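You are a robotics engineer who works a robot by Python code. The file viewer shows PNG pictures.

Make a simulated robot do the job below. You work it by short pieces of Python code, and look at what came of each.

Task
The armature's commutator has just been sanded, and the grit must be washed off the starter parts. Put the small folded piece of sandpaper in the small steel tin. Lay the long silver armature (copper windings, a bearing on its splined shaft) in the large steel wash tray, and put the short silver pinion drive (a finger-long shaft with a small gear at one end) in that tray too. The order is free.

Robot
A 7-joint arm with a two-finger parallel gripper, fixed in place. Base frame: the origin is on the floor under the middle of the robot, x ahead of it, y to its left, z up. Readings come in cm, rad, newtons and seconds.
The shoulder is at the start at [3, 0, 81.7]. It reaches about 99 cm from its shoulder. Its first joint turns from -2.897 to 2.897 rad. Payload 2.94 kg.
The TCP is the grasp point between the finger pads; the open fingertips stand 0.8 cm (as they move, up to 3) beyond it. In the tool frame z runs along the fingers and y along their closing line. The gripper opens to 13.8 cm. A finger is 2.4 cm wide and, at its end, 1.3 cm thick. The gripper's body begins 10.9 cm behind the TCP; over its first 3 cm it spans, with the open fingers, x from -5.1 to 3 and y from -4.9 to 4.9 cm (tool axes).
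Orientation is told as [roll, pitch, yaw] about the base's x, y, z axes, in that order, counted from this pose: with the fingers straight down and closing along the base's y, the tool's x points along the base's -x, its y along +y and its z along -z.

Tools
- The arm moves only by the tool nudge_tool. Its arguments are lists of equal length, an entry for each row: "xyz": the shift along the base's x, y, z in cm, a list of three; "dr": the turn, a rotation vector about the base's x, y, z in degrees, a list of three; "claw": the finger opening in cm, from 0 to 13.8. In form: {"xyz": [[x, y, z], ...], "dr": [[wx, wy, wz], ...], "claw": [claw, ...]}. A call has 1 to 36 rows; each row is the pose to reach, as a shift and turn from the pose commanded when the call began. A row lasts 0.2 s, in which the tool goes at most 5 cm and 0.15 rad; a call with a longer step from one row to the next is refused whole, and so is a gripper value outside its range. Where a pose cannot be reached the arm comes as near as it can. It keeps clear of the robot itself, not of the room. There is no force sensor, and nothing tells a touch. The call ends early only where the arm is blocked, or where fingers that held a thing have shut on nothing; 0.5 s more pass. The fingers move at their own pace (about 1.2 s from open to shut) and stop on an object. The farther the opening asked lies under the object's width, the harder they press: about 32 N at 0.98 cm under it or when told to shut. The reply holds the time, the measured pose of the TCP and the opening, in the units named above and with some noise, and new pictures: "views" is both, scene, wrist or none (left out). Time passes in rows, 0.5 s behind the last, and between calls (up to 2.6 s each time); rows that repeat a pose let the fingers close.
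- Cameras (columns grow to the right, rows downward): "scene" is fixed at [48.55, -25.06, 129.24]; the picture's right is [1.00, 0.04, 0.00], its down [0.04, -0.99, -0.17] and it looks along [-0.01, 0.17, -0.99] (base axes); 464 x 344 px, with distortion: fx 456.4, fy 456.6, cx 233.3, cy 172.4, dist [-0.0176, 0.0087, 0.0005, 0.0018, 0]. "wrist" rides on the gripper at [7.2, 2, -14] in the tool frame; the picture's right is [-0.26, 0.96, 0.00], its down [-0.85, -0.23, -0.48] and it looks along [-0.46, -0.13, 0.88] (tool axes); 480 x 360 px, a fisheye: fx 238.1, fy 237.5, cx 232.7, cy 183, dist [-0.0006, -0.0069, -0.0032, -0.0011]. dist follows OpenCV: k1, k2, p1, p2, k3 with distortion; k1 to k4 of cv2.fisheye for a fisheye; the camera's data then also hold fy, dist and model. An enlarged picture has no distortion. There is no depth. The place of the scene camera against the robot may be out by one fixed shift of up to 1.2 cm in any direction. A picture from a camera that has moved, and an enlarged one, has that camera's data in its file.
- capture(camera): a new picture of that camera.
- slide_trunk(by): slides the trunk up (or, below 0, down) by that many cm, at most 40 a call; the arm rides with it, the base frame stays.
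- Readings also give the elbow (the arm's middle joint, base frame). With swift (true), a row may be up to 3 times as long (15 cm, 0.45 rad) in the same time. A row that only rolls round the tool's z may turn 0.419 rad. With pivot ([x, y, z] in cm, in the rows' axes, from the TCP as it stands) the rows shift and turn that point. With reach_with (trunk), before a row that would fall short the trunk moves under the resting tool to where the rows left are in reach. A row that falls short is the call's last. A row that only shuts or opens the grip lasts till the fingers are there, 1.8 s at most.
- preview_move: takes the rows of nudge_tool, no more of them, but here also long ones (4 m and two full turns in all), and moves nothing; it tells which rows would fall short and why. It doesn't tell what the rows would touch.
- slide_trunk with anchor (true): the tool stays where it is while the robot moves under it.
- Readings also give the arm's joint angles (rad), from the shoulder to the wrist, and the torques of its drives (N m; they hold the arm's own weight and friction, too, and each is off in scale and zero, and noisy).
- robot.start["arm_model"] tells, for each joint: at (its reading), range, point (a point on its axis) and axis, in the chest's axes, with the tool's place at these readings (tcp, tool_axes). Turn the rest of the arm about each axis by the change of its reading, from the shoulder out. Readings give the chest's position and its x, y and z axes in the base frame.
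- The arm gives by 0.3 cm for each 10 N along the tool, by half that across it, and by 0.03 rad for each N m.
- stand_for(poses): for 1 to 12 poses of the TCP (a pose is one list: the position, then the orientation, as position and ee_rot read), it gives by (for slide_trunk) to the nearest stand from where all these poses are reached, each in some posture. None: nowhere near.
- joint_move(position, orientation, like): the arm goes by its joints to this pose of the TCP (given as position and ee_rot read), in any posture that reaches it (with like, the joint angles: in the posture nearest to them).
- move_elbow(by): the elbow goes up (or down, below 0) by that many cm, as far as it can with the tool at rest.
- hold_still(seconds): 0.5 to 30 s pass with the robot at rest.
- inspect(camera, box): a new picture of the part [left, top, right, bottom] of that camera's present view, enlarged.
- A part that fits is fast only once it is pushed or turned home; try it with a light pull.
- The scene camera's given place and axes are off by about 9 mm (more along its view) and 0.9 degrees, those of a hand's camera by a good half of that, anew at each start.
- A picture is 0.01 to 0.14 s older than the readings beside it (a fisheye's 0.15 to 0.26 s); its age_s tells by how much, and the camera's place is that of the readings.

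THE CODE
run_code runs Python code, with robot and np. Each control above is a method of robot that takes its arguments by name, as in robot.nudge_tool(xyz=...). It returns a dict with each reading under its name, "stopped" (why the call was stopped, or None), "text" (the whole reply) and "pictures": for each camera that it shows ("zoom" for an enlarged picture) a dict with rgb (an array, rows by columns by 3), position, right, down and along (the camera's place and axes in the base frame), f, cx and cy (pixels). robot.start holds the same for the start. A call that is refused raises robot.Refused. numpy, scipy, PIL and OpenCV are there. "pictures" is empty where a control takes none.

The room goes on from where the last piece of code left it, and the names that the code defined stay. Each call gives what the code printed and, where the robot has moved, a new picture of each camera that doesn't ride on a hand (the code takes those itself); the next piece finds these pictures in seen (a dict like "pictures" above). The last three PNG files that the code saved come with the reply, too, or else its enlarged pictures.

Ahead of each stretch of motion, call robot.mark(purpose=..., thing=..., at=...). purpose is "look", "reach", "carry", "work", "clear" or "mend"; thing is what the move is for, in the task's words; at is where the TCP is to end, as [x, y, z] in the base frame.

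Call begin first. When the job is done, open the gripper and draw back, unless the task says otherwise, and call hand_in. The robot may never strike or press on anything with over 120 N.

Request:
begin()

```text
The code runs in /workdir/runs/start0.
t: 0.0
position: [50.11, -10.24, 27.47]
ee_rot: [-0.002, -0.001, -0.001]
gripper_width: 13.79
joint angles: [0.496, 1.365, 0.356, 1.562, -1.012, 0.414, 0.552]
joint torques: [0.07, -21.28, 4.54, -2.96, -0.08, 0.24, 0.01]
elbow: [35.26, -16.35, 85.81]
trunk travel left (down, up): [-3.7, 41.7]
chest position: [0.07, 0.04, 81.54]
chest axes: [[1.0, -0.0002, 0.0], [0.0002, 1.0, 0.0], [0.0, 0.0, 1.0]]
at 0 s; pictures: scene
```

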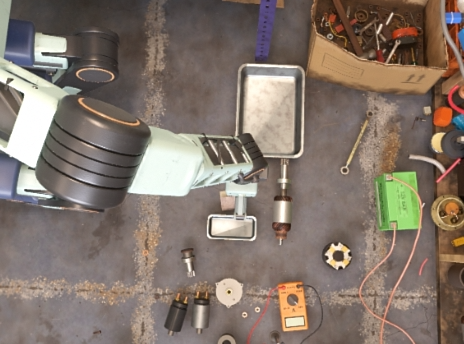

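```python
from PIL import Image
import cv2
print(robot.start.keys())
print(robot.start['arm_model'])
def save(p,name,scale=1):
    im=Image.fromarray(p['rgb'].astype(np.uint8))
    if scale!=1: im=im.resize((int(im.width*scale),int(im.height*scale)),Image.LANCZOS)
    im.save(name)
def info(p): return {k:v for k,v in p.items() if k!='rgb'}
s0=robot.capture(camera='scene')['pictures']['scene']; print(info(s0))
w0=robot.capture(camera='wrist')['pictures']['wrist']; print(info(w0))
z0=robot.inspect(camera='scene',box=[160,140,320,300])['pictures']['zoom']; print(info(z0), z0['rgb'].shape)
save(s0,'s0.png',2.5); save(w0,'w0.png',2); save(z0,'z0.png')
```

```text
dict_keys(['stopped', 'text', 't', 'position', 'ee_rot', 'gripper_width', 'joint angles', 'joint torques', 'elbow', 'trunk travel left (down, up)', 'chest position', 'chest axes', 'pictures', 'arm_model'])
{'at': [0.49637, 1.36432, 0.3564, 1.56155, -1.01264, 0.41434, 0.5524], 'range': [[-2.86234, 2.86234], [-1.46608, 2.05949], [-2.56563, 2.56563], [0.03491, 2.56563], [-2.86234, 2.86234], [-2.00713, 2.00713], [-3.00197, 3.00197]], 'point': [[3.0, 0.0, -14.0], [3.0, 0.0, 0.0], [12.29, -5.03, 2.21], [35.13, -16.05, 4.25], [41.9, -15.28, -5.28], [50.07, -10.27, -27.06], [50.07, -10.27, -34.06]], 'axis': [[0.0, 0.0, -1.0], [0.4763, 0.8793, 0.0], [0.8606, -0.4662, 0.2051], [0.3835, 0.8581, 0.3414], [0.3431, 0.2109, -0.9153], [-0.5243, 0.8515, -0.0003], [0.0003, -0.0002, -1.0]], 'slides': [False, False, False, False, False, False, False], 'tcp': [50.07, -10.27, -54.26], 'tool_axes': [[-1.0, 0.0005, -0.0003], [0.0005, 1.0, -0.0002], [0.0003, -0.0002, -1.0]]}
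{'position': array([ 48.55, -25.06, 129.24]), 'right': array([0.9991, 0.0435, 0.    ]), 'down': array([ 0.0429, -0.9851, -0.1665]), 'along': array([-0.0072,  0.1663, -0.986 ]), 'f': 456.4, 'cx': 233.3, 'cy': 172.4, 'fy': 456.6, 'dist': array([-0.0176,  0.0087,  0.0005,  0.0018,  0.    ]), 'model': 'radial', 'age_s': 0.112}
{'position': array([42.73, -8.12, 41.43]), 'right': array([ 0.2625,  0.9649, -0.0013]), 'down': array([ 0.8486, -0.2303,  0.4763]), 'along': array([ 0.4593, -0.1262, -0.8793]), 'f': 238.1, 'cx': 232.7, 'cy': 183.0, 'fy': 237.5, 'dist': array([-0.0006, -0.0069, -0.0032, -0.0011]), 'model': 'fisheye', 'age_s': 0.163}
{'position': array([ 48.55, -25.06, 129.24]), 'right': array([0.9991, 0.0435, 0.    ]), 'down': array([ 0.0429, -0.9851, -0.1665]), 'along': array([-0.0072,  0.1663, -0.986 ]), 'f': 991.3, 'cx': 217.7, 'cy': 70.3, 'age_s': 0.112} (348, 464, 3)
at 0 s; pictures: s0.png, w0.png, z0.png
```

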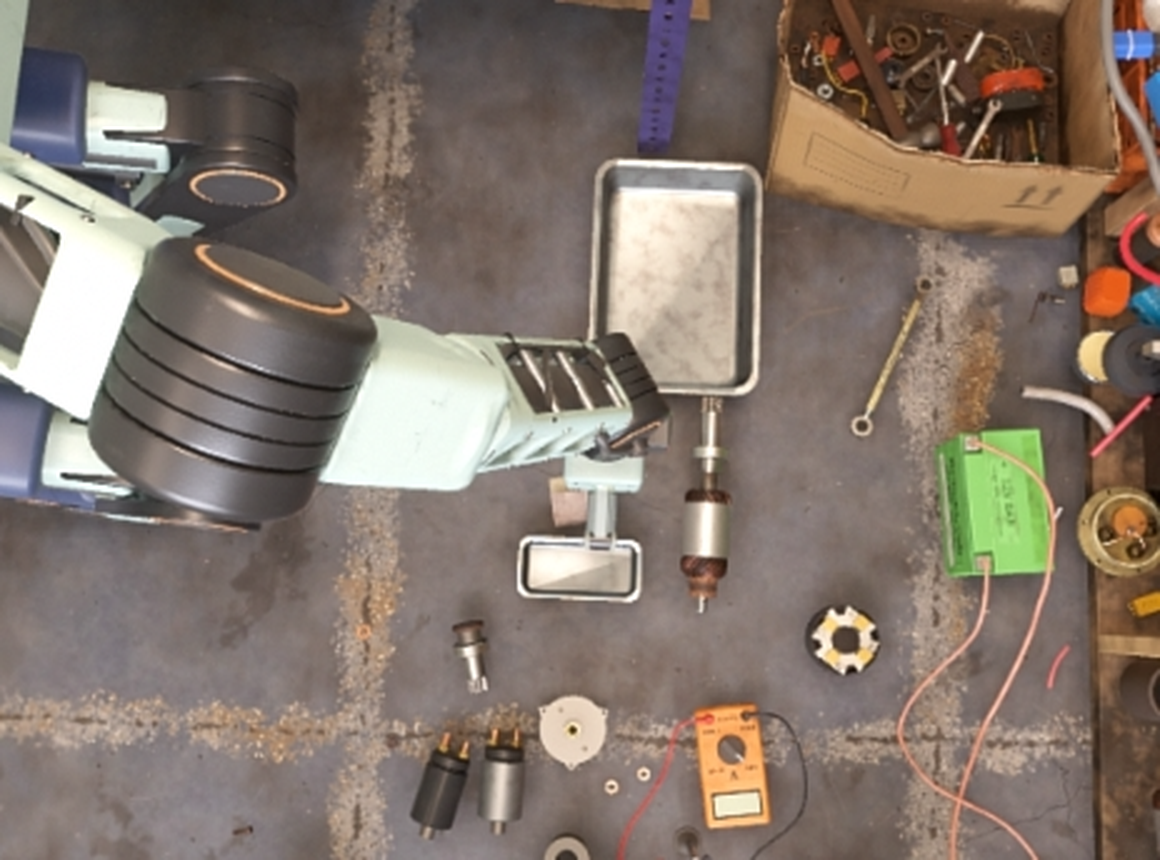

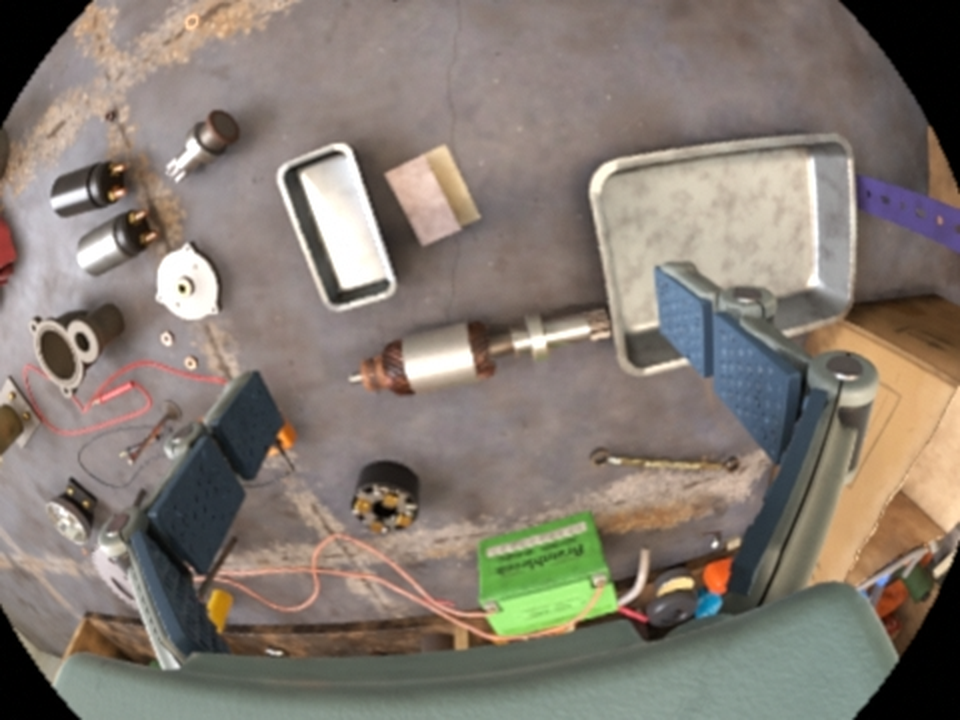

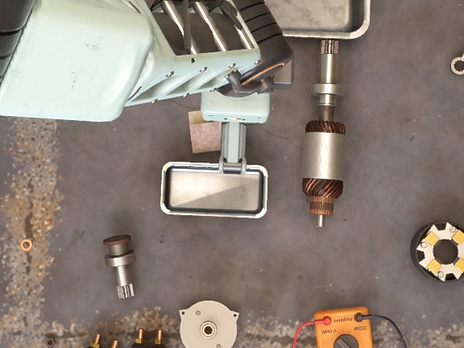

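```python
def zoom(cam,box,name,scale=2):
    p=robot.inspect(camera=cam,box=box)['pictures']['zoom']; save(p,name,scale); print(name,p['rgb'].shape,info(p)); return p
zw_s=zoom('wrist',[130,50,260,160],'a.png')
zs_s=zoom('scene',[195,180,275,245],'b.png')
zw_p=zoom('wrist',[70,45,135,100],'c.png')
```

```text
a.png (480, 480, 3) {'position': array([42.73, -8.12, 41.43]), 'right': array([ 0.2625,  0.9649, -0.0013]), 'down': array([ 0.8486, -0.2303,  0.4763]), 'along': array([ 0.4593, -0.1262, -0.8793]), 'f': 736.0, 'cx': 384.6, 'cy': 525.6, 'age_s': 0.163}
b.png (348, 464, 3) {'position': array([ 48.55, -25.06, 129.24]), 'right': array([0.9991, 0.0435, 0.    ]), 'down': array([ 0.0429, -0.9851, -0.1665]), 'along': array([-0.0072,  0.1663, -0.986 ]), 'f': 2443.2, 'cx': 222.9, 'cy': -40.6, 'age_s': 0.112}
c.png (480, 480, 3) {'position': array([42.73, -8.12, 41.43]), 'right': array([ 0.2625,  0.9649, -0.0013]), 'down': array([ 0.8486, -0.2303,  0.4763]), 'along': array([ 0.4593, -0.1262, -0.8793]), 'f': 938.8, 'cx': 907.4, 'cy': 808.0, 'age_s': 0.163}
at 0 s; pictures: a.png, b.png, c.png
```

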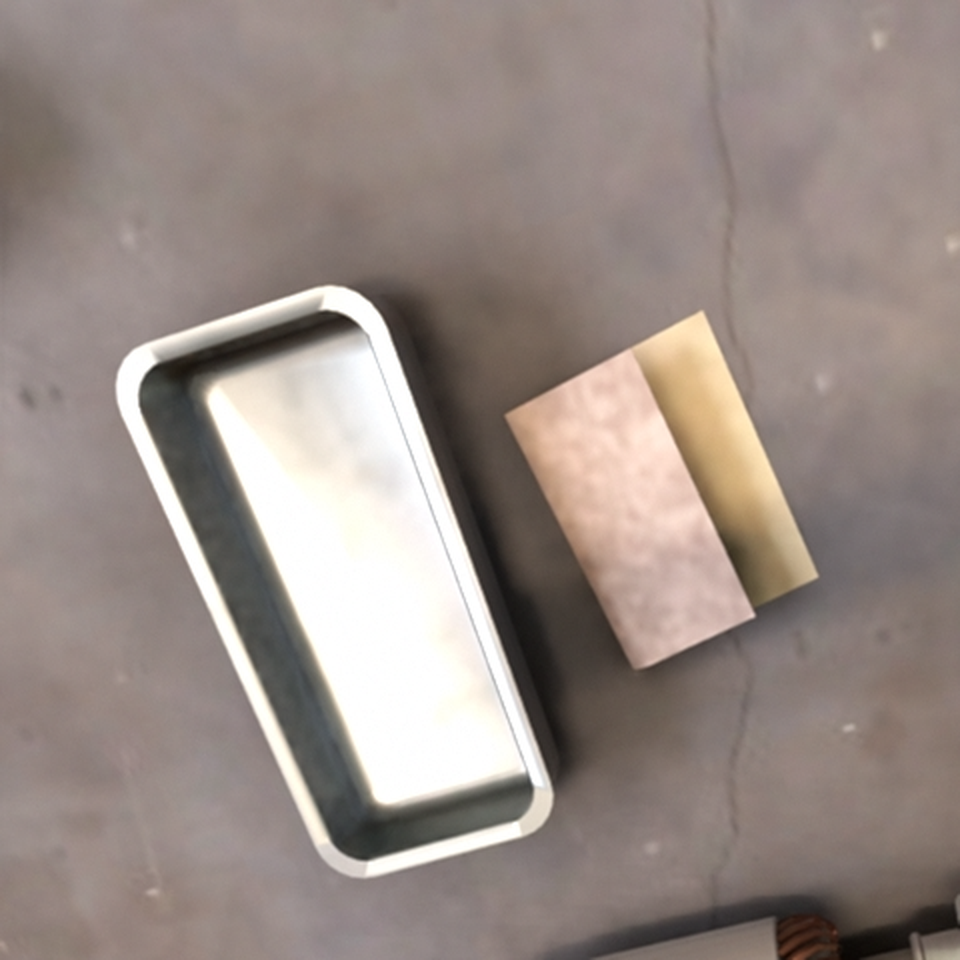

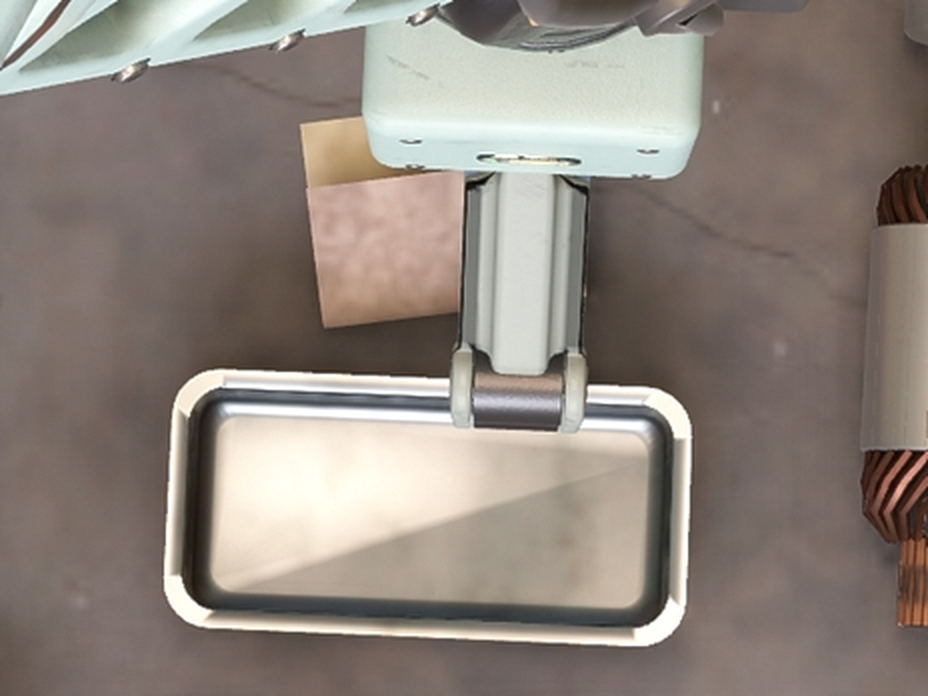

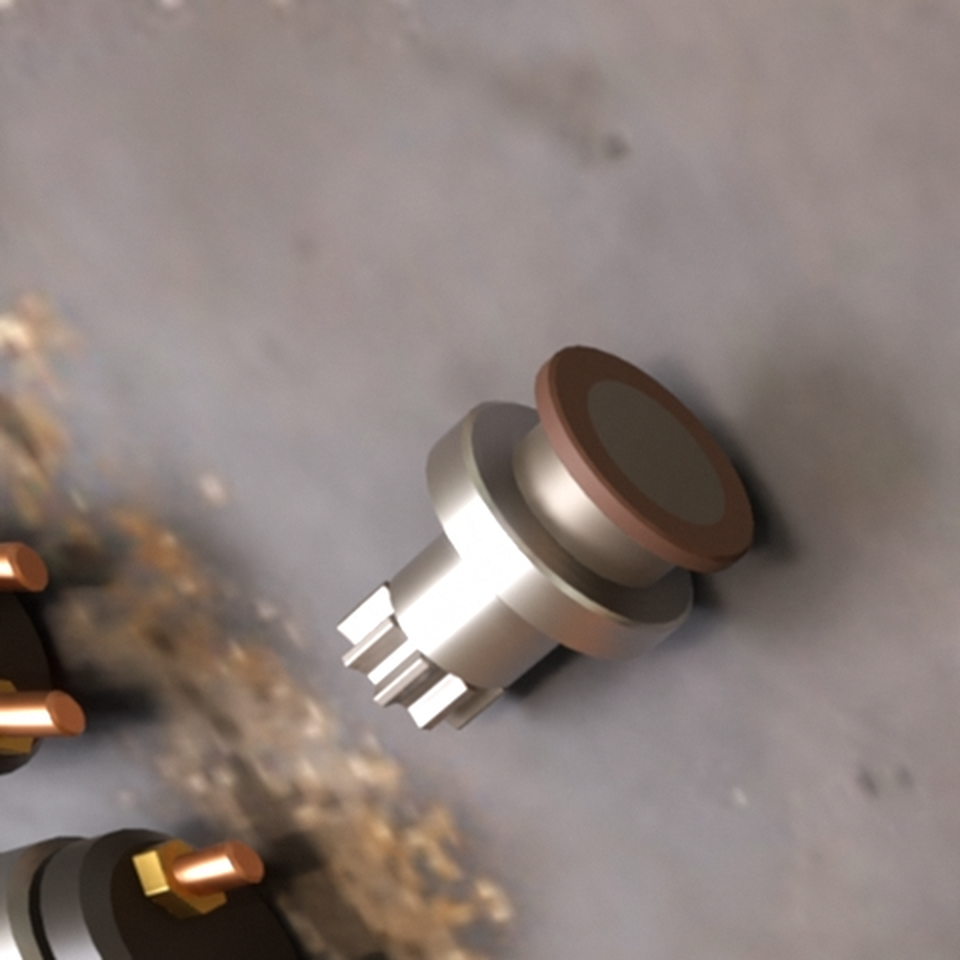

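```python
def ray(p,u,v,scale=1):
    u=(u+0.5)/scale-0.5; v=(v+0.5)/scale-0.5
    fx=p['f']; fy=p.get('fy',fx)
    K=np.array([[fx,0,p['cx']],[0,fy,p['cy']],[0,0,1.]])
    pt=np.array([[[u,v]]],float)
    if p.get('model')=='fisheye': x,y=cv2.fisheye.undistortPoints(pt,K,np.array(p['dist']))[0,0]
    elif p.get('model')=='radial': x,y=cv2.undistortPoints(pt,K,np.array(p['dist']))[0,0]
    else: x,y=(u-p['cx'])/fx,(v-p['cy'])/fy
    d=x*np.array(p['right'])+y*np.array(p['down'])+np.array(p['along'])
    return np.array(p['position'],float),d/np.linalg.norm(d)
def onz(p,u,v,z,scale=1):
    o,d=ray(p,u,v,scale); return o+d*(z-o[2])/d[2]
def tri(*rays):
    A=np.zeros((3,3));b=np.zeros(3)
    for o,d in rays:
        M=np.eye(3)-np.outer(d,d);A+=M;b+=M@o
    x=np.linalg.solve(A,b)
    return x.round(2),[round(float(np.linalg.norm(np.cross(x-o,d))),2) for o,d in rays]
def proj(p,X,scale=1):
    X=np.atleast_2d(np.array(X,float))-np.array(p['position'])
    c=np.stack([X@p['right'],X@p['down'],X@p['along']],1)
    fx=p['f']; fy=p.get('fy',fx)
    K=np.array([[fx,0,p['cx']],[0,fy,p['cy']],[0,0,1.]])
    if p.get('model')=='fisheye': uv=cv2.fisheye.projectPoints(c[None],np.zeros(3),np.zeros(3),K,np.array(p['dist']))[0][0]
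    else: uv=cv2.projectPoints(c,np.zeros(3),np.zeros(3),K,np.array(p.get('dist',np.zeros(5))))[0][:,0]
    return (uv+0.5)*scale-0.5
np.set_printoptions(precision=2,suppress=True)
for n,a,b in [('sp bottom corner',(703,311),(301,124)),('flap corner',(632,349),(308,187)),('fold corner',(505,415),(325,328)),('speck',(849,729),(716,106)),('speck2',(652,848),(781,349)),('speck3',(128,238),(80,600)),('tin c',(324,295),(222,375)),('tin c2',(546,790),(686,437)),('tin c3',(364,872),(634,640))]:
    print(n,tri(ray(zw_s,*a,2),ray(zs_s,*b,2)),onz(zw_s,*a,0,2),onz(zs_s,*b,0,2))
for a in [(818,576),(755,615),(638,670)]: print(onz(zw_s,*a,0,2))
zs_p=zoom('scene',[150,235,230,295],'a.png')
zs_a=zoom('scene',[220,150,350,250],'b.png')
zw_a=zoom('wrist',[165,120,325,240],'c.png')
```

```text
sp bottom corner (array([43.78, -9.74,  5.34]), [0.41, 0.41]) [ 43.49 -10.12   0.  ] [43.98 -8.95  0.  ]
flap corner (array([ 44.06, -11.42,   6.03]), [0.4, 0.4]) [ 43.84 -12.11   0.  ] [ 44.25 -10.63   0.  ]
fold corner (array([ 44.63, -14.83,   4.53]), [0.38, 0.38]) [ 44.45 -15.76   0.  ] [ 44.88 -14.35   0.  ]
speck (array([54.64, -8.65,  1.67]), [0.52, 0.52]) [54.83 -9.12  0.  ] [55.01 -7.99  0.  ]
speck2 (array([ 56.46, -14.92,   2.04]), [0.5, 0.5]) [ 56.8  -15.64   0.  ] [ 56.95 -14.38   0.  ]
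speck3 (array([ 38.89, -21.84,   4.11]), [0.22, 0.22]) [ 38.22 -23.34   0.  ] [ 38.8  -21.75   0.  ]
tin c (array([ 41.94, -16.45,  10.21]), [0.78, 0.78]) [ 40.65 -19.18   0.  ] [ 42.22 -15.71   0.  ]
tin c2 (array([ 54.03, -17.25,   2.3 ]), [0.48, 0.48]) [ 54.27 -18.09   0.  ] [ 54.52 -16.81   0.  ]
tin c3 (array([ 53.34, -22.15,   5.64]), [0.25, 0.25]) [ 55.26 -24.21   0.  ] [ 53.35 -22.16   0.  ]
[50.5  -8.93  0.  ]
[ 51.05 -10.86   0.  ]
[ 51.65 -14.43   0.  ]
a.png (348, 464, 3) {'position': array([ 48.55, -25.06, 129.24]), 'right': array([1.  , 0.04, 0.  ]), 'down': array([ 0.04, -0.99, -0.17]), 'along': array([-0.01,  0.17, -0.99]), 'f': 2636.7, 'cx': 482.7, 'cy': -361.4, 'age_s': 0.112}
b.png (348, 464, 3) {'position': array([ 48.55, -25.06, 129.24]), 'right': array([1.  , 0.04, 0.  ]), 'down': array([ 0.04, -0.99, -0.17]), 'along': array([-0.01,  0.17, -0.99]), 'f': 1588.6, 'cx': 52.0, 'cy': 77.8, 'age_s': 0.112}
c.png (480, 480, 3) {'position': array([42.73, -8.12, 41.43]), 'right': array([ 0.26,  0.96, -0.  ]), 'down': array([ 0.85, -0.23,  0.48]), 'along': array([ 0.46, -0.13, -0.88]), 'f': 668.0, 'cx': 199.9, 'cy': 249.4, 'age_s': 0.163}
at 0 s; pictures: a.png, b.png, c.png
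```

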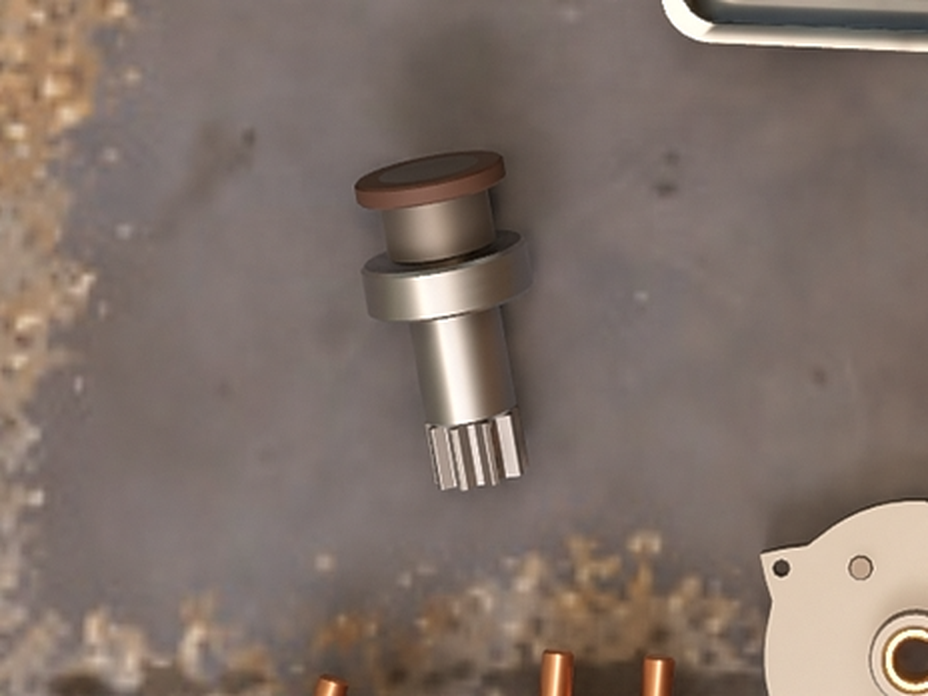

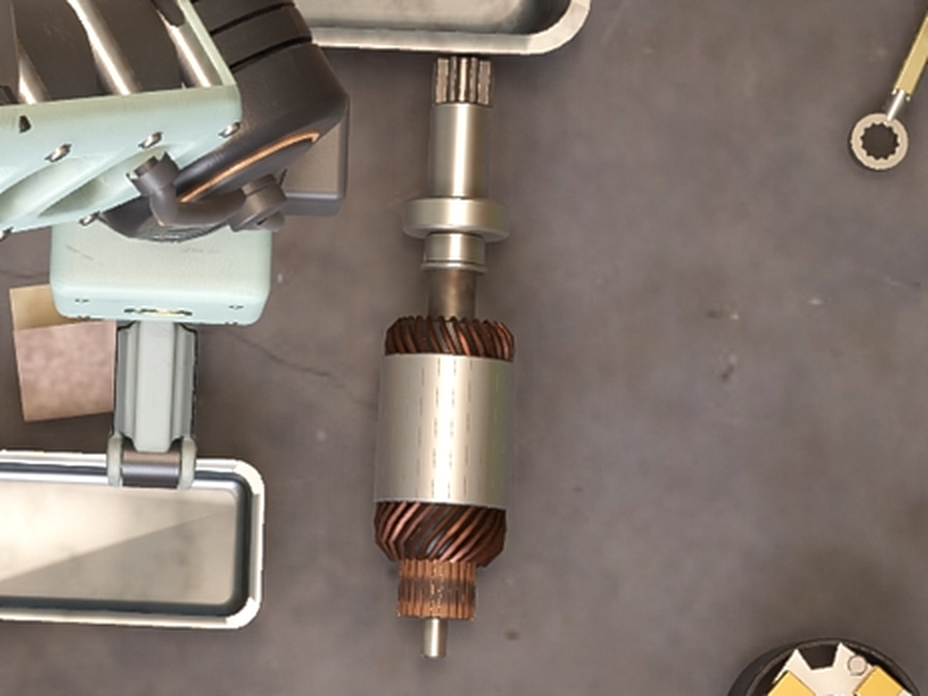

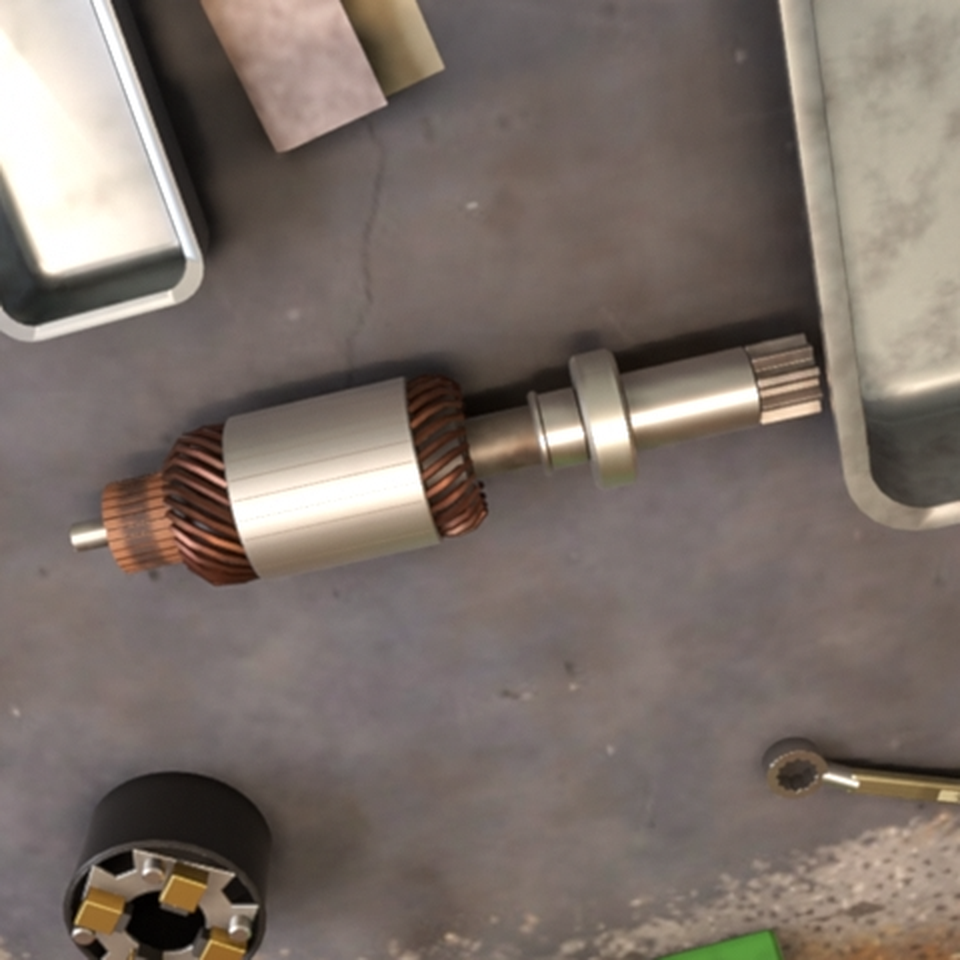

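```python
zs_t=zoom('scene',[205,55,345,165],'a.png')
zw_t=zoom('wrist',[285,55,440,195],'b.png')
def tiles(cam,boxes):
    return [robot.inspect(camera=cam,box=b)['pictures']['zoom'] for b in boxes]
WB=[[x,y,x+130,y+130] for y in (5,100,190) for x in (50,140,230,310)]
SB=[[x,y,x+120,y+90] for y in (20,95,170,245) for x in (130,230,330)]
T_s0=tiles('scene',SB); T_w0=tiles('wrist',WB)
print([t['position'] for t in T_w0[:3]])
X0,X1,Y0,Y1,R=20,100,-50,35,12
def ortho(T,z=0,ext=None,R=R):
    x0,x1,y0,y1=ext or (X0,X1,Y0,Y1)
    xs=x0+np.arange(int((x1-x0)*R))/R; ys=y1-np.arange(int((y1-y0)*R))/R
    XX,YY=np.meshgrid(xs,ys); P=np.stack([XX,YY,np.full_like(XX,z)],-1)
    out=np.zeros(XX.shape+(3,),np.float32); W=np.zeros(XX.shape,np.float32)
    for p in T:
        Q=P-p['position']; d=Q@p['along']; d=np.where(d>0.1,d,np.nan)
        u=np.nan_to_num(Q@p['right']/d*p['f']+p['cx'],nan=-9).astype(np.float32); v=np.nan_to_num(Q@p['down']/d*p['f']+p['cy'],nan=-9).astype(np.float32)
        h,w=p['rgb'].shape[:2]
        wt=np.clip(np.minimum(np.minimum(u,w-1-u),np.minimum(v,h-1-v)),0,30)*(p['f']/500)**4
        out+=cv2.remap(p['rgb'].astype(np.float32),u,v,cv2.INTER_LINEAR)*wt[...,None]; W+=wt
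    return (out/np.maximum(W,1e-6)[...,None]).astype(np.uint8)
o_s=ortho(T_s0); o_w=ortho(T_w0)
Image.fromarray(np.hstack([o_s,o_w])).save('c.png')
```

```text
a.png (348, 464, 3) {'position': array([ 48.55, -25.06, 129.24]), 'right': array([1.  , 0.04, 0.  ]), 'down': array([ 0.04, -0.99, -0.17]), 'along': array([-0.01,  0.17, -0.99]), 'f': 1441.5, 'cx': 100.3, 'cy': 371.3, 'age_s': 0.112}
b.png (480, 480, 3) {'position': array([42.73, -8.12, 41.43]), 'right': array([ 0.26,  0.96, -0.  ]), 'down': array([ 0.85, -0.23,  0.48]), 'along': array([ 0.46, -0.13, -0.88]), 'f': 393.2, 'cx': -88.0, 'cy': 401.8, 'age_s': 0.163}
[array([42.73, -8.12, 41.43]), array([42.73, -8.12, 41.43]), array([42.73, -8.12, 41.43])]
at 0 s; pictures: a.png, b.png, c.png
```

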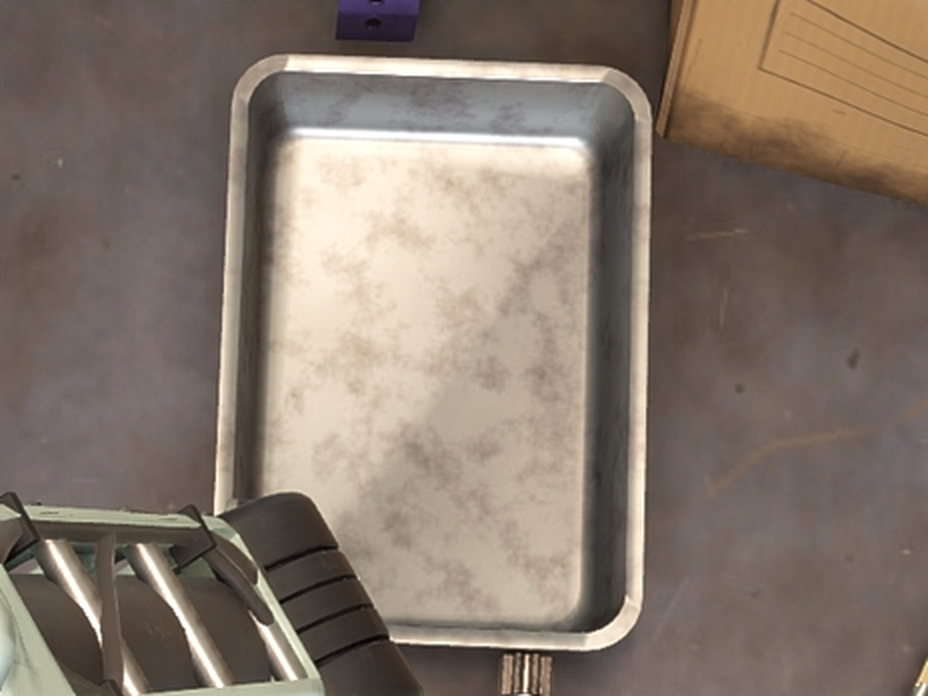

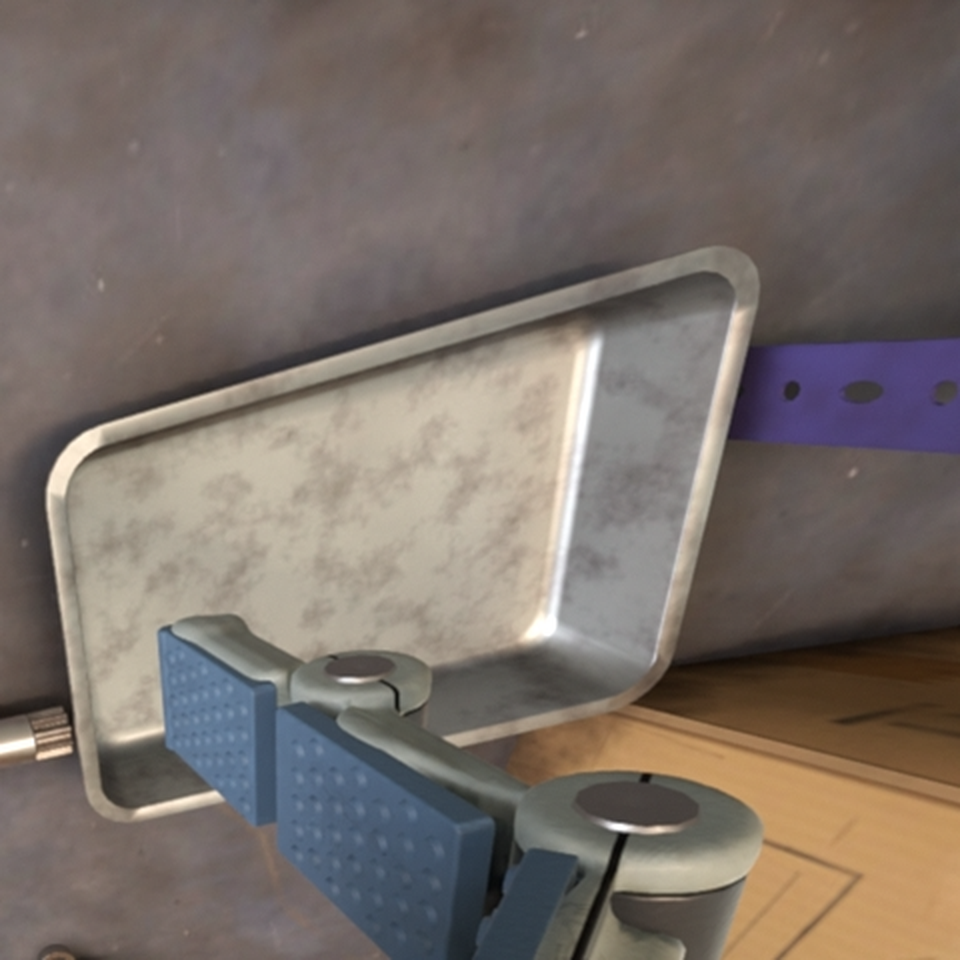

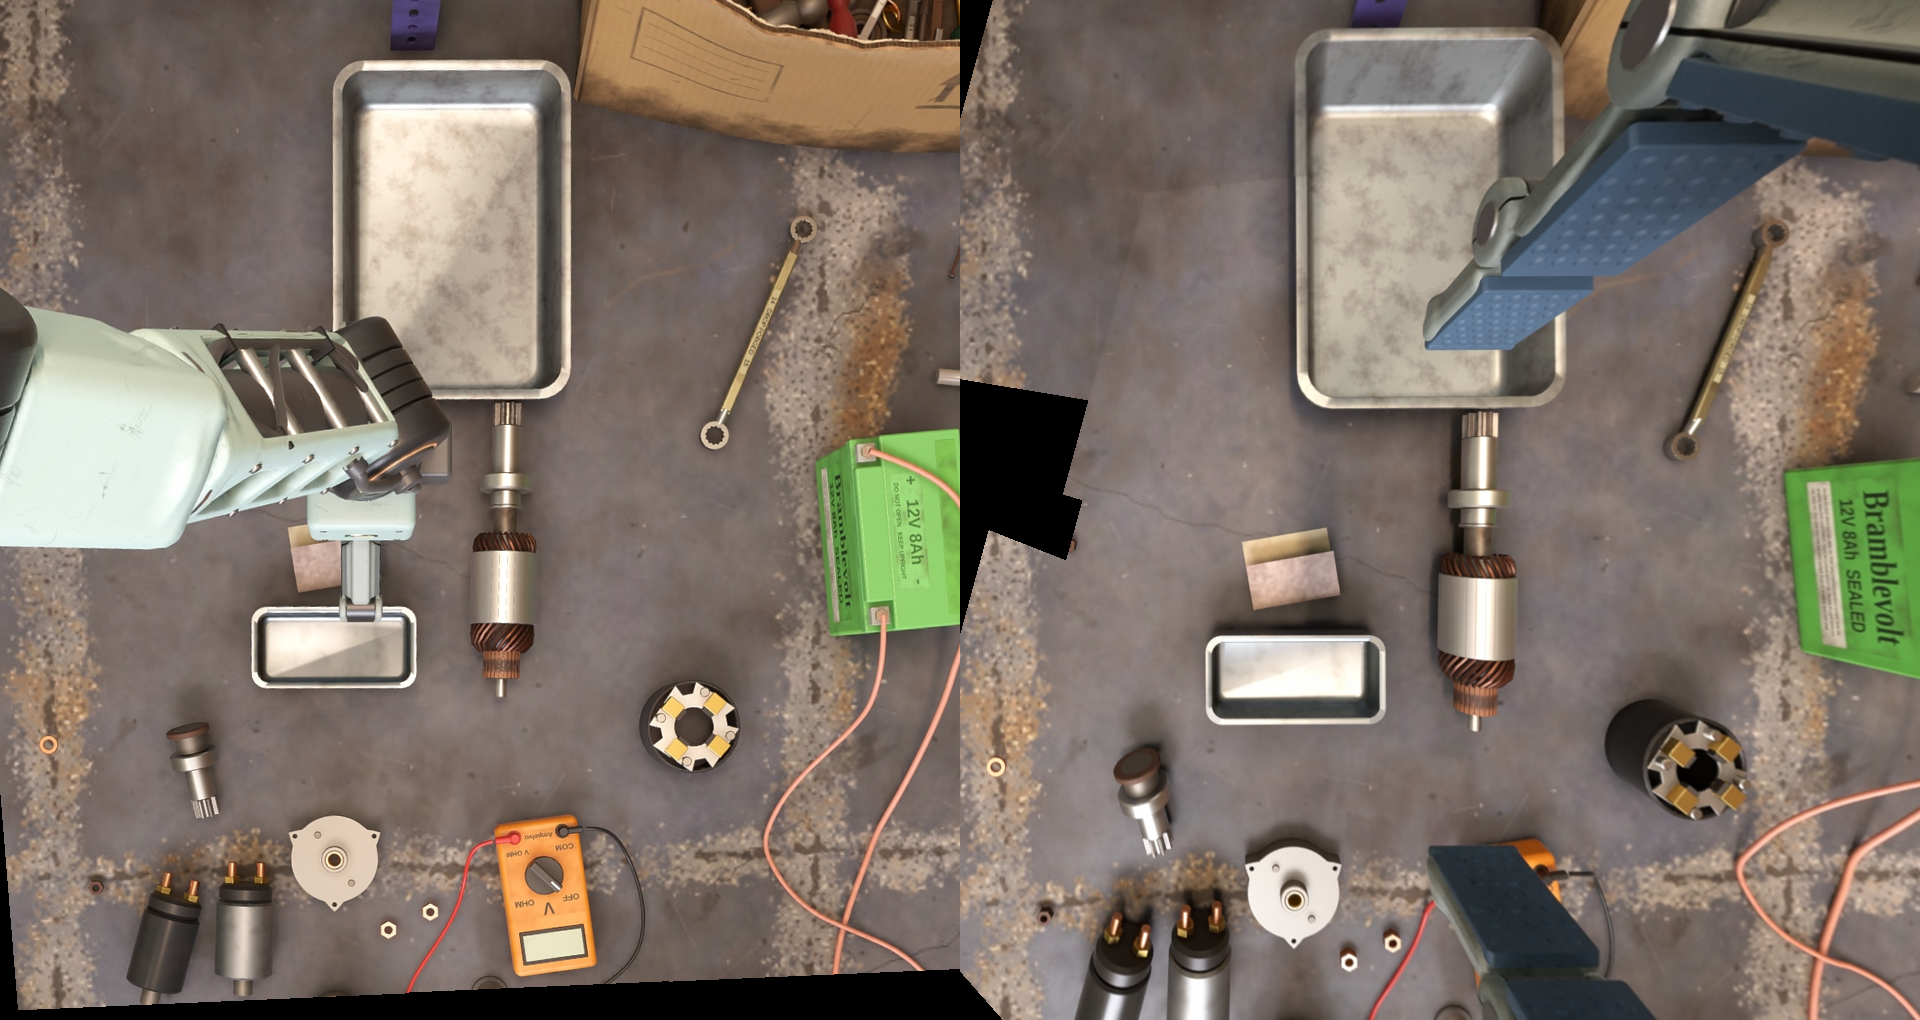

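```python
from scipy.spatial.transform import Rotation as Ro
def RR(yaw,tilt=0,tdir=0):
    # yaw of the hand, then lean the fingertips toward azimuth tdir by tilt (degrees)
    a=np.radians(tdir); ax=np.array([np.sin(a),-np.cos(a),0])
    return Ro.from_rotvec(ax*np.radians(tilt))*Ro.from_euler('z',yaw,degrees=True)
def pose(p,Rr): return list(map(float,p))+list(map(float,Rr.as_euler('xyz')))
print(RR(0,20,0).apply([0,0,-1]))
tests={'sand':pose([47.6,-12.3,2.6],RR(-80)),'tin':pose([47.8,-19.5,3],RR(-90)),'pin':pose([36,-29,3],RR(-78))}
for t in (0,15,20,25,30): tests['arm%d'%t]=pose([61.8,-13.5,4],RR(-90,t,0))
for t in (15,20,25): tests['armr%d'%t]=pose([61.8,-13.5,4],RR(-90,t,-13))
for t in (0,5,10,15,20): tests['tray%d'%t]=pose([56,11,4.5],RR(-115,t,0))
for k,v in tests.items():
    r=robot.stand_for(poses=[v]); print(k,r['text'])
r=robot.preview_move(xyz=[[-2.5,-2,-14],[-2.5,-2,-24.9]],dr=[[0,0,-80]]*2,claw=[9,9]); print(r['text'])
```

```text
[ 0.34  0.   -0.94]
sand by: None
tin by: None
pin by: 0.0
arm0 by: None
arm15 by: None
arm20 by: None
arm25 by: None
arm30 by: None
armr15 by: None
armr20 by: None
armr25 by: None
tray0 by: None
tray5 by: None
tray10 by: None
tray15 by: None
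tray20 by: None
would fall short: row 2 (row 2: joint 2 at its end (1 is at the shoulder); short by 0.8 cm and 0.0 rad; no clear posture reaches the last pose from here; it does with the tool turned by [0.052, -0.262, 0.0] rad about the base axes; with reach_with the robot looks for a place from which the rows are in reach)
at 0 s; pictures: scene
```

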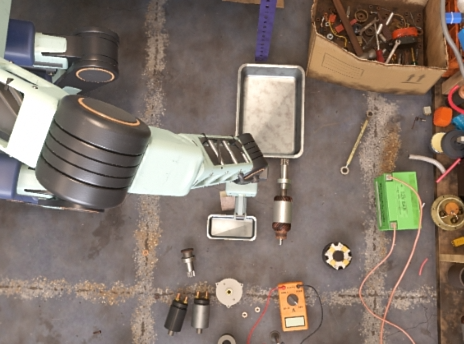

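```python
from scipy.optimize import least_squares, minimize
AM=robot.start['arm_model']
q0=np.array(AM['at']); PT=np.array(AM['point']); AX=np.array(AM['axis']); AX/=np.linalg.norm(AX,axis=1)[:,None]; RG=np.array(AM['range'])
TA=np.array(AM['tool_axes']).T; D0=np.diag([-1.,1,-1])
def rod(a,t):
    K=np.array([[0,-a[2],a[1]],[a[2],0,-a[0]],[-a[1],a[0],0]]); return np.eye(3)+np.sin(t)*K+(1-np.cos(t))*K@K
def fk(q,cz=81.54,full=False):
    Rm=np.eye(3); t=np.array([0.03,0.0,cz]); pts=[]
    for i in range(7):
        pts.append(Rm@PT[i]+t)
        Ri=rod(AX[i],q[i]-q0[i]); t=t+Rm@(PT[i]-Ri@PT[i]); Rm=Rm@Ri
    p=Rm@np.array(AM['tcp'])+t; Rt=Rm@TA@D0
    return (p,Rt,np.array(pts)) if full else (p,Rt)
def ik(p,Rr,cz,qi=None):
    Rm=Rr.as_matrix()
    def f(q):
        a,b=fk(q,cz); return np.r_[a-p,30*Ro.from_matrix(b@Rm.T).as_rotvec()]
    best=None
    for s in ([qi] if qi is not None else [q0,np.array([0.2,2.0,0,0.6,0,0.3,1.5]),np.array([-0.2,2.0,0,0.6,0,-0.3,1.5])]):
        r=least_squares(f,s,bounds=(RG[:,0],RG[:,1]))
        if best is None or r.cost<best.cost: best=r
    return best.x,np.sqrt(2*best.cost)
print(fk(q0,81.7))
for k,v in tests.items():
    q,e=ik(np.array(v[:3]),Ro.from_euler('xyz',v[3:]),78.0); print(k,q,round(e,2))
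```

```text
(array([ 50.1 , -10.27,  27.44]), array([[ 1.,  0., -0.],
       [-0.,  1.,  0.],
       [ 0., -0.,  1.]]))
sand [ 0.32  1.93  0.09  0.91 -0.27  0.31  1.3 ] 0.0
tin [ 0.43  1.96  0.05  0.77 -0.11  0.4   1.22] 0.0
pin [ 0.74  1.88  0.03  1.05 -0.14  0.21  0.75] 0.0
arm0 [ 0.23  2.06  0.    0.37 -0.    0.63  1.35] 4.38
arm15 [0.25 2.06 0.   0.49 0.19 0.33 1.14] 1.02
arm20 [0.27 2.06 0.   0.54 0.43 0.22 0.9 ] 0.29
arm25 [0.34 2.05 0.13 0.63 0.76 0.08 0.4 ] 0.0
arm30 [ 0.42  2.06  0.26  0.7  -0.64 -0.09  1.63] 0.0
armr15 [ 0.23  2.06  0.    0.49 -0.    0.32  1.35] 0.9
armr20 [ 0.23  2.06  0.    0.55 -0.01  0.18  1.35] 0.13
armr25 [ 0.23  2.04 -0.    0.66 -0.01  0.01  1.36] 0.0
tray0 [-0.2   2.06  0.    0.45 -0.    0.63  2.21] 0.37
tray5 [-0.26  1.99 -0.1   0.64  0.15  0.43  2.17] 0.0
tray10 [-0.3   1.94 -0.14  0.8   0.29  0.24  2.09] 0.0
tray15 [-0.37  1.92 -0.22  0.91  0.96  0.11  1.54] 0.0
tray20 [-0.25  1.9  -0.    0.99  0.76 -0.12  1.48] 0.0
at 0 s; pictures: none, as the robot has not moved
```

```python
P0=np.array([50.1,-10.25,27.45])
for k in ['sand','tin','pin','arm25','arm30','tray10','tray20']:
    v=tests[k]; Rr=Ro.from_euler('xyz',v[3:])
    q,e=ik(np.array(v[:3]),Rr,81.6); print(k,q,round(e,2))
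    d=np.array(v[:3])-P0; rv=list(np.degrees(Rr.as_rotvec()))
    r=robot.preview_move(xyz=[list(d+[0,0,10]),list(d)],dr=[rv]*2,claw=[9,9]); print('   ',r['text'].split('\n')[0])
```

```text
sand [ 0.27  2.06  0.    0.72 -0.    0.36  1.13] 0.49
    would fall short: row 2 (row 2: joint 2 at its end (1 is at the shoulder); short by 0.8 cm and 0.0 rad; no clear posture reaches the last pose from here; it does with the tool turned by [0.052, -0.262, 0.0] rad about the base axes; with reach_with the robot looks for a place from which the rows are in reach)
tin [ 0.41  2.06  0.    0.66 -0.    0.41  1.16] 1.29
    would fall short: row 2 (row 2: joint 2 at its end (1 is at the shoulder); short by 1.7 cm and 0.0 rad; no clear posture reaches the last pose from here; with reach_with the robot looks for a place from which the rows are in reach)
pin [ 0.73  2.02  0.02  0.84 -0.07  0.28  0.68] 0.0
    every row is in reach
arm25 [ 0.27  2.06  0.    0.66 -1.47 -0.11  2.79] 2.9
    would fall short: row 2 (row 2: joint 2 at its end (1 is at the shoulder); short by 3.7 cm and 0.0 rad; no clear posture reaches the last pose from here; with reach_with the robot looks for a place from which the rows are in reach)
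arm30 [ 0.28  2.06  0.    0.72 -0.76 -0.19  2.08] 2.91
    would fall short: row 2 (row 2: joint 2 at its end (1 is at the shoulder); short by 3.5 cm and 0.0 rad; no clear posture reaches the last pose from here; with reach_with the robot looks for a place from which the rows are in reach)
tray10 [-0.22  2.06  0.    0.62 -0.14  0.29  2.36] 0.79
    would fall short: row 2 (row 2: joint 2 at its end (1 is at the shoulder); short by 0.8 cm and 0.0 rad; no clear posture reaches the last pose from here; with reach_with the robot looks for a place from which the rows are in reach)
tray20 [-0.34  2.05 -0.17  0.76  0.47  0.    1.97] 0.0
    every row is in reach
at 0 s; pictures: scene
```

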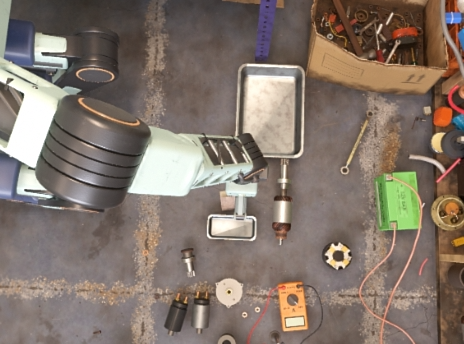

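```python
from scipy.interpolate import CubicSpline, PchipInterpolator
def rd(r):
    print({k:r[k] for k in ['stopped','t','position','ee_rot','gripper_width','joint angles','joint torques','trunk travel left (down, up)','chest position'] if k in r})
CUR={}
def plan(wps,v=3.0,w=0.12,blend=0,minrows=3):
    # wps: list of (pos,Rot,claw); piecewise-linear path with rounded corners, eased in time
    pts=[np.r_[np.zeros(3),np.zeros(3),CUR['c']]]+[np.r_[np.array(p,float)-CUR['p'],(Rr*CUR['R'].inv()).as_rotvec(),c] for p,Rr,c in wps]
    pts=np.array(pts); d=np.diff(pts,axis=0)
    L=np.maximum(np.maximum(np.linalg.norm(d[:,:3],axis=1)/v,np.linalg.norm(d[:,3:6],axis=1)/w),1e-3)
    S=np.r_[0,np.cumsum(L)]; ss=np.linspace(0,S[-1],801)
    Pd=np.stack([np.interp(ss,S,pts[:,k]) for k in range(7)],1)
    if blend>0:
        h=max(1,int(blend/S[-1]*800)); h=min(h,799)
        ext=np.vstack([2*Pd[0]-Pd[h:0:-1],Pd,2*Pd[-1]-Pd[-2:-h-2:-1]])
        Pd=np.stack([np.convolve(ext[:,k],np.ones(2*h+1)/(2*h+1),'valid') for k in range(7)],1)
    n=max(minrows,int(np.ceil(S[-1]+2.5)))
    t=(np.arange(n)+0.5); vel=np.minimum(1,np.minimum(t/2.0,(n-t)/3.0)); s=np.cumsum(vel); s=s/s[-1]*S[-1]
    rows=np.stack([np.interp(s,ss,Pd[:,k]) for k in range(7)],1); rows[-1]=pts[-1]
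    return dict(xyz=rows[:,:3].round(3).tolist(),dr=np.degrees(rows[:,3:6]).round(3).tolist(),claw=np.clip(rows[:,6],0,13.8).round(2).tolist())
def go(wps,**k):
    a=plan(wps,**k)
    pv=robot.preview_move(**a)['text'].split('\n')[0]
    if 'every row' not in pv: print('NOT MOVED',pv); return None
    r=robot.nudge_tool(**a); CUR.update(p=np.array(wps[-1][0],float),R=wps[-1][1],c=wps[-1][2]); print(len(a['claw']),'rows; cmd',CUR['p'],CUR['R'].as_euler('xyz').round(3).tolist()); rd(r); return r
def grip(c,n=1):
    r=robot.nudge_tool(xyz=[[0,0,0]]*n,dr=[[0,0,0]]*n,claw=[c]*n); CUR['c']=c; rd(r); return r
robot.mark(purpose='reach',thing='folded piece of sandpaper',at=[47.6,-12.2,2.8])
r=robot.slide_trunk(by=-3.7); rd(r); print(r['text'])
CUR.update(p=np.array(r['position']),R=Ro.identity(),c=13.8)
T_w1=tiles('wrist',WB); r1=r
r2=go([([47.6,-12.2,11],RR(-80.4),9.0)])
T_w2=tiles('wrist',WB)
w2=robot.capture(camera='wrist')['pictures']['wrist']; save(w2,'a.png',2); print(info(w2))
```

```text
{'stopped': None, 't': 1.1, 'position': [50.14, -10.18, 23.69], 'ee_rot': [-0.002, -0.001, -0.001], 'gripper_width': 13.79, 'joint angles': [0.497, 1.372, 0.358, 1.555, -1.019, 0.415, 0.555], 'joint torques': [-0.17, -20.54, 3.99, -3.4, -0.1, 0.12, 0.05], 'trunk travel left (down, up)': [0.0, 45.4], 'chest position': [0.02, -0.1, 78.2]}
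t: 1.1
position: [50.14, -10.18, 23.69]
ee_rot: [-0.002, -0.001, -0.001]
gripper_width: 13.79
joint angles: [0.497, 1.372, 0.358, 1.555, -1.019, 0.415, 0.555]
joint torques: [-0.17, -20.54, 3.99, -3.4, -0.1, 0.12, 0.05]
elbow: [35.04, -16.15, 82.06]
trunk travel left (down, up): [0.0, 45.4]
chest position: [0.02, -0.1, 78.2]
chest axes: [[1.0, 0.0, 0.0], [0.0, 1.0, 0.0], [0.0, 0.0, 1.0]]
15 rows; cmd [ 47.6 -12.2  11. ] [0.0, 0.0, -1.403]
{'stopped': None, 't': 4.4, 'position': [47.48, -12.1, 10.96], 'ee_rot': [-0.001, -0.001, -1.403], 'gripper_width': 9.02, 'joint angles': [0.339, 1.662, 0.094, 1.276, -0.443, 0.225, 1.489], 'joint torques': [-0.08, -21.42, 1.77, -2.9, 0.0, 0.19, 0.06], 'trunk travel left (down, up)': [0.0, 45.4], 'chest position': [0.02, -0.1, 78.19]}
{'position': array([48.16, -4.57, 24.93]), 'right': array([ 1. , -0.1, -0. ]), 'down': array([-0.09, -0.87,  0.48]), 'along': array([-0.05, -0.48, -0.88]), 'f': 238.1, 'cx': 232.7, 'cy': 183.0, 'fy': 237.5, 'dist': array([-0.  , -0.01, -0.  , -0.  ]), 'model': 'fisheye', 'age_s': 0.185}
at 4 s; pictures: scene, a.png
```

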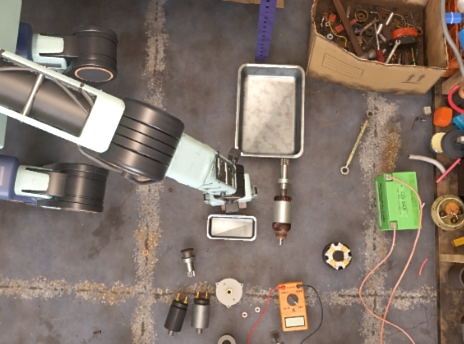

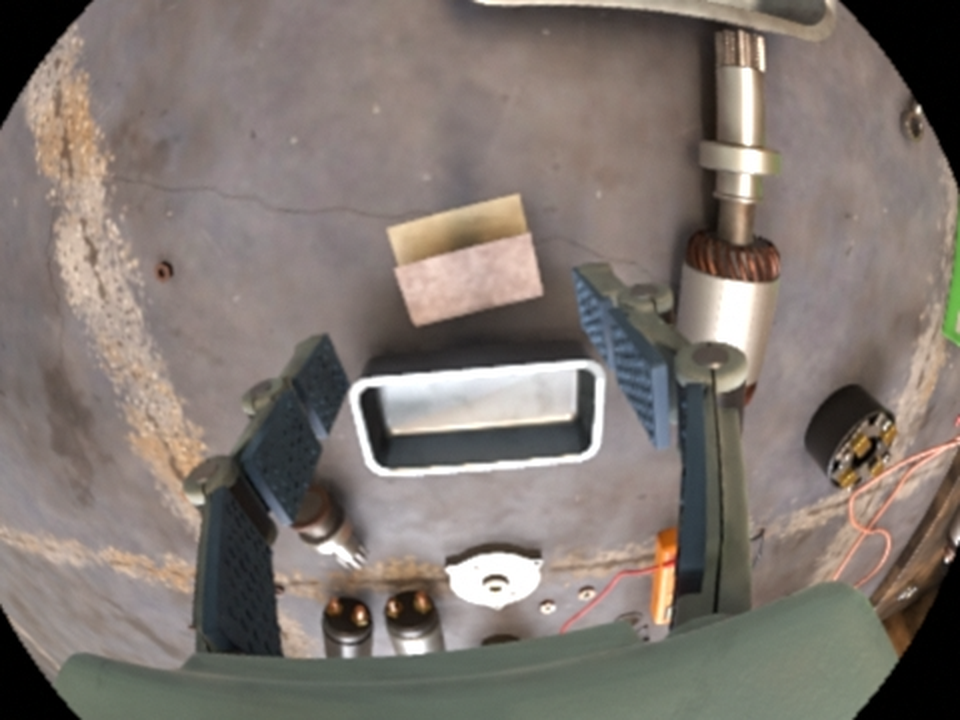

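```python
def hp(o):
    g=cv2.cvtColor(o,cv2.COLOR_RGB2GRAY).astype(np.float32); g=np.log(g+10)
    return cv2.GaussianBlur(g,(0,0),1.0)-cv2.GaussianBlur(g,(0,0),6)
def match(oa,ob,h=20,s=30,step=24,thr=0.72):
    a,b=hp(oa),hp(ob); out=[]
    for y in range(h+s,a.shape[0]-h-s,step):
        for x in range(h+s,a.shape[1]-h-s,step):
            if oa[y-h-8:y+h+9,x-h-8:x+h+9].sum(-1).min()<60: continue
            c=cv2.matchTemplate(b[y-h-s:y+h+s+1,x-h-s:x+h+s+1],a[y-h:y+h+1,x-h:x+h+1],cv2.TM_CCOEFF_NORMED)
            _,m,_,(i,j)=cv2.minMaxLoc(c)
            if m<thr or i in (0,2*s) or j in (0,2*s): continue
            c2=c.copy(); c2[max(0,j-4):j+5,max(0,i-4):i+5]=-1
            if c2.max()>m-0.2: continue
            di=(c[j,i-1]-c[j,i+1])/(2*(c[j,i-1]-2*m+c[j,i+1])); dj=(c[j-1,i]-c[j+1,i])/(2*(c[j-1,i]-2*m+c[j+1,i]))
            out.append([X0+x/R,Y1-y/R,X0+(x+i+di-s)/R,Y1-(y+j+dj-s)/R])
    return np.array(out)
OBJ=[(45,73,-1,35),(57,69,-28,3),(38,58,-27,-6),(30,40,-39,-23),(25,76,-50,-32),(71,88,-35,-20),(76,92,-5,20),(86,100,-50,2)]
def onfloor(M): 
    k=np.ones(len(M),bool)
    for x0,x1,y0,y1 in OBJ: k&=~((M[:,0]>x0)&(M[:,0]<x1)&(M[:,1]>y0)&(M[:,1]<y1))
    return M[k]
V={'s':T_s0,'w0':T_w0,'w1':T_w1,'w2':T_w2}
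O={k:ortho(v) for k,v in V.items()}
MM={}
for a,b in [('w0','s'),('w1','s'),('w2','s'),('w0','w1'),('w0','w2'),('w1','w2')]:
    MM[a,b]=onfloor(match(O[a],O[b])); d=MM[a,b][:,2:]-MM[a,b][:,:2]; print(a,b,len(d),np.median(d,0))
def axes(p): return np.stack([p['right'],p['down'],p['along']],1)
def corr(p,x6):
    A=axes(p); q=dict(p); A2=A@Ro.from_rotvec(x6[3:]).as_matrix()
    q['position']=np.array(p['position'])+A@x6[:3]; q['right'],q['down'],q['along']=A2.T; return q
def bundle(fixz=None):
    names=[k for k in V if k!='s']
    def cams(x):
        C={'s':x[6:12]}
        for i,k in enumerate(names): C[k]=x[:6]+x[13+6*i:19+6*i]
        return C
    def res(x,ret=False):
        C=cams(x); out=[]; z=x[12]
        for (a,b),M in MM.items():
            if len(M)==0: continue
            G=[]
            for k,xy in ((a,M[:,:2]),(b,M[:,2:])):
                p=V[k][0]; q=corr(p,C[k]); d=(np.c_[xy,np.zeros(len(xy))]-p['position'])@axes(p)@axes(q).T
                G.append((q['position']+d*((z-q['position'][2])/d[:,2])[:,None])[:,:2])
            out.append((G[0]-G[1]).ravel()/0.08)
        if ret: return out
        pri=np.r_[x[:3]/0.3,x[3:6]/0.006,x[6:9]/0.9,x[9:12]/0.01,(z/3 if fixz is None else (z-fixz)/0.001),x[13:]/np.tile([.04]*3+[.001]*3,len(names))]
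        return np.r_[np.concatenate(out),pri]
    r=least_squares(res,np.zeros(13+6*len(names)),loss='soft_l1',x_scale='jac')
    cov=np.linalg.inv(r.jac.T@r.jac); sd=np.sqrt(np.diag(cov))
    print('wrist',r.x[:3],np.degrees(r.x[3:6]),'sd',sd[:3],'scene',r.x[6:9],np.degrees(r.x[9:12]),'floor',round(r.x[12],2),round(sd[12],2),'med res',[round(float(np.median(abs(o))*0.08),3) for o in res(r.x,True)])
    return r.x,cams(r.x)
xf,Cf=bundle(); xb,CB=bundle(0)
```

```text
w0 s 313 [0.62 1.01]
w1 s 288 [0.61 0.98]
w2 s 117 [-0.17  0.77]
w0 w1 389 [0.   0.03]
w0 w2 164 [-0.16  0.49]
w1 w2 159 [-0.1   0.46]
wrist [0.27 0.42 0.45] [0.26 0.23 0.09] sd [0.05 0.33 0.6 ] scene [ 1.22 -0.82 -1.67] [-0.67 -0.52 -0.13] floor 0.3 0.7 med res [0.01, 0.009, 0.011, 0.004, 0.01, 0.01]
wrist [0.27 0.29 0.71] [0.26 0.23 0.09] sd [0.05 0.07 0.14] scene [ 1.22 -0.77 -1.43] [-0.67 -0.52 -0.13] floor 0.0 0.0 med res [0.01, 0.009, 0.011, 0.004, 0.01, 0.01]
at 4 s; pictures: none, as the robot has not moved
```

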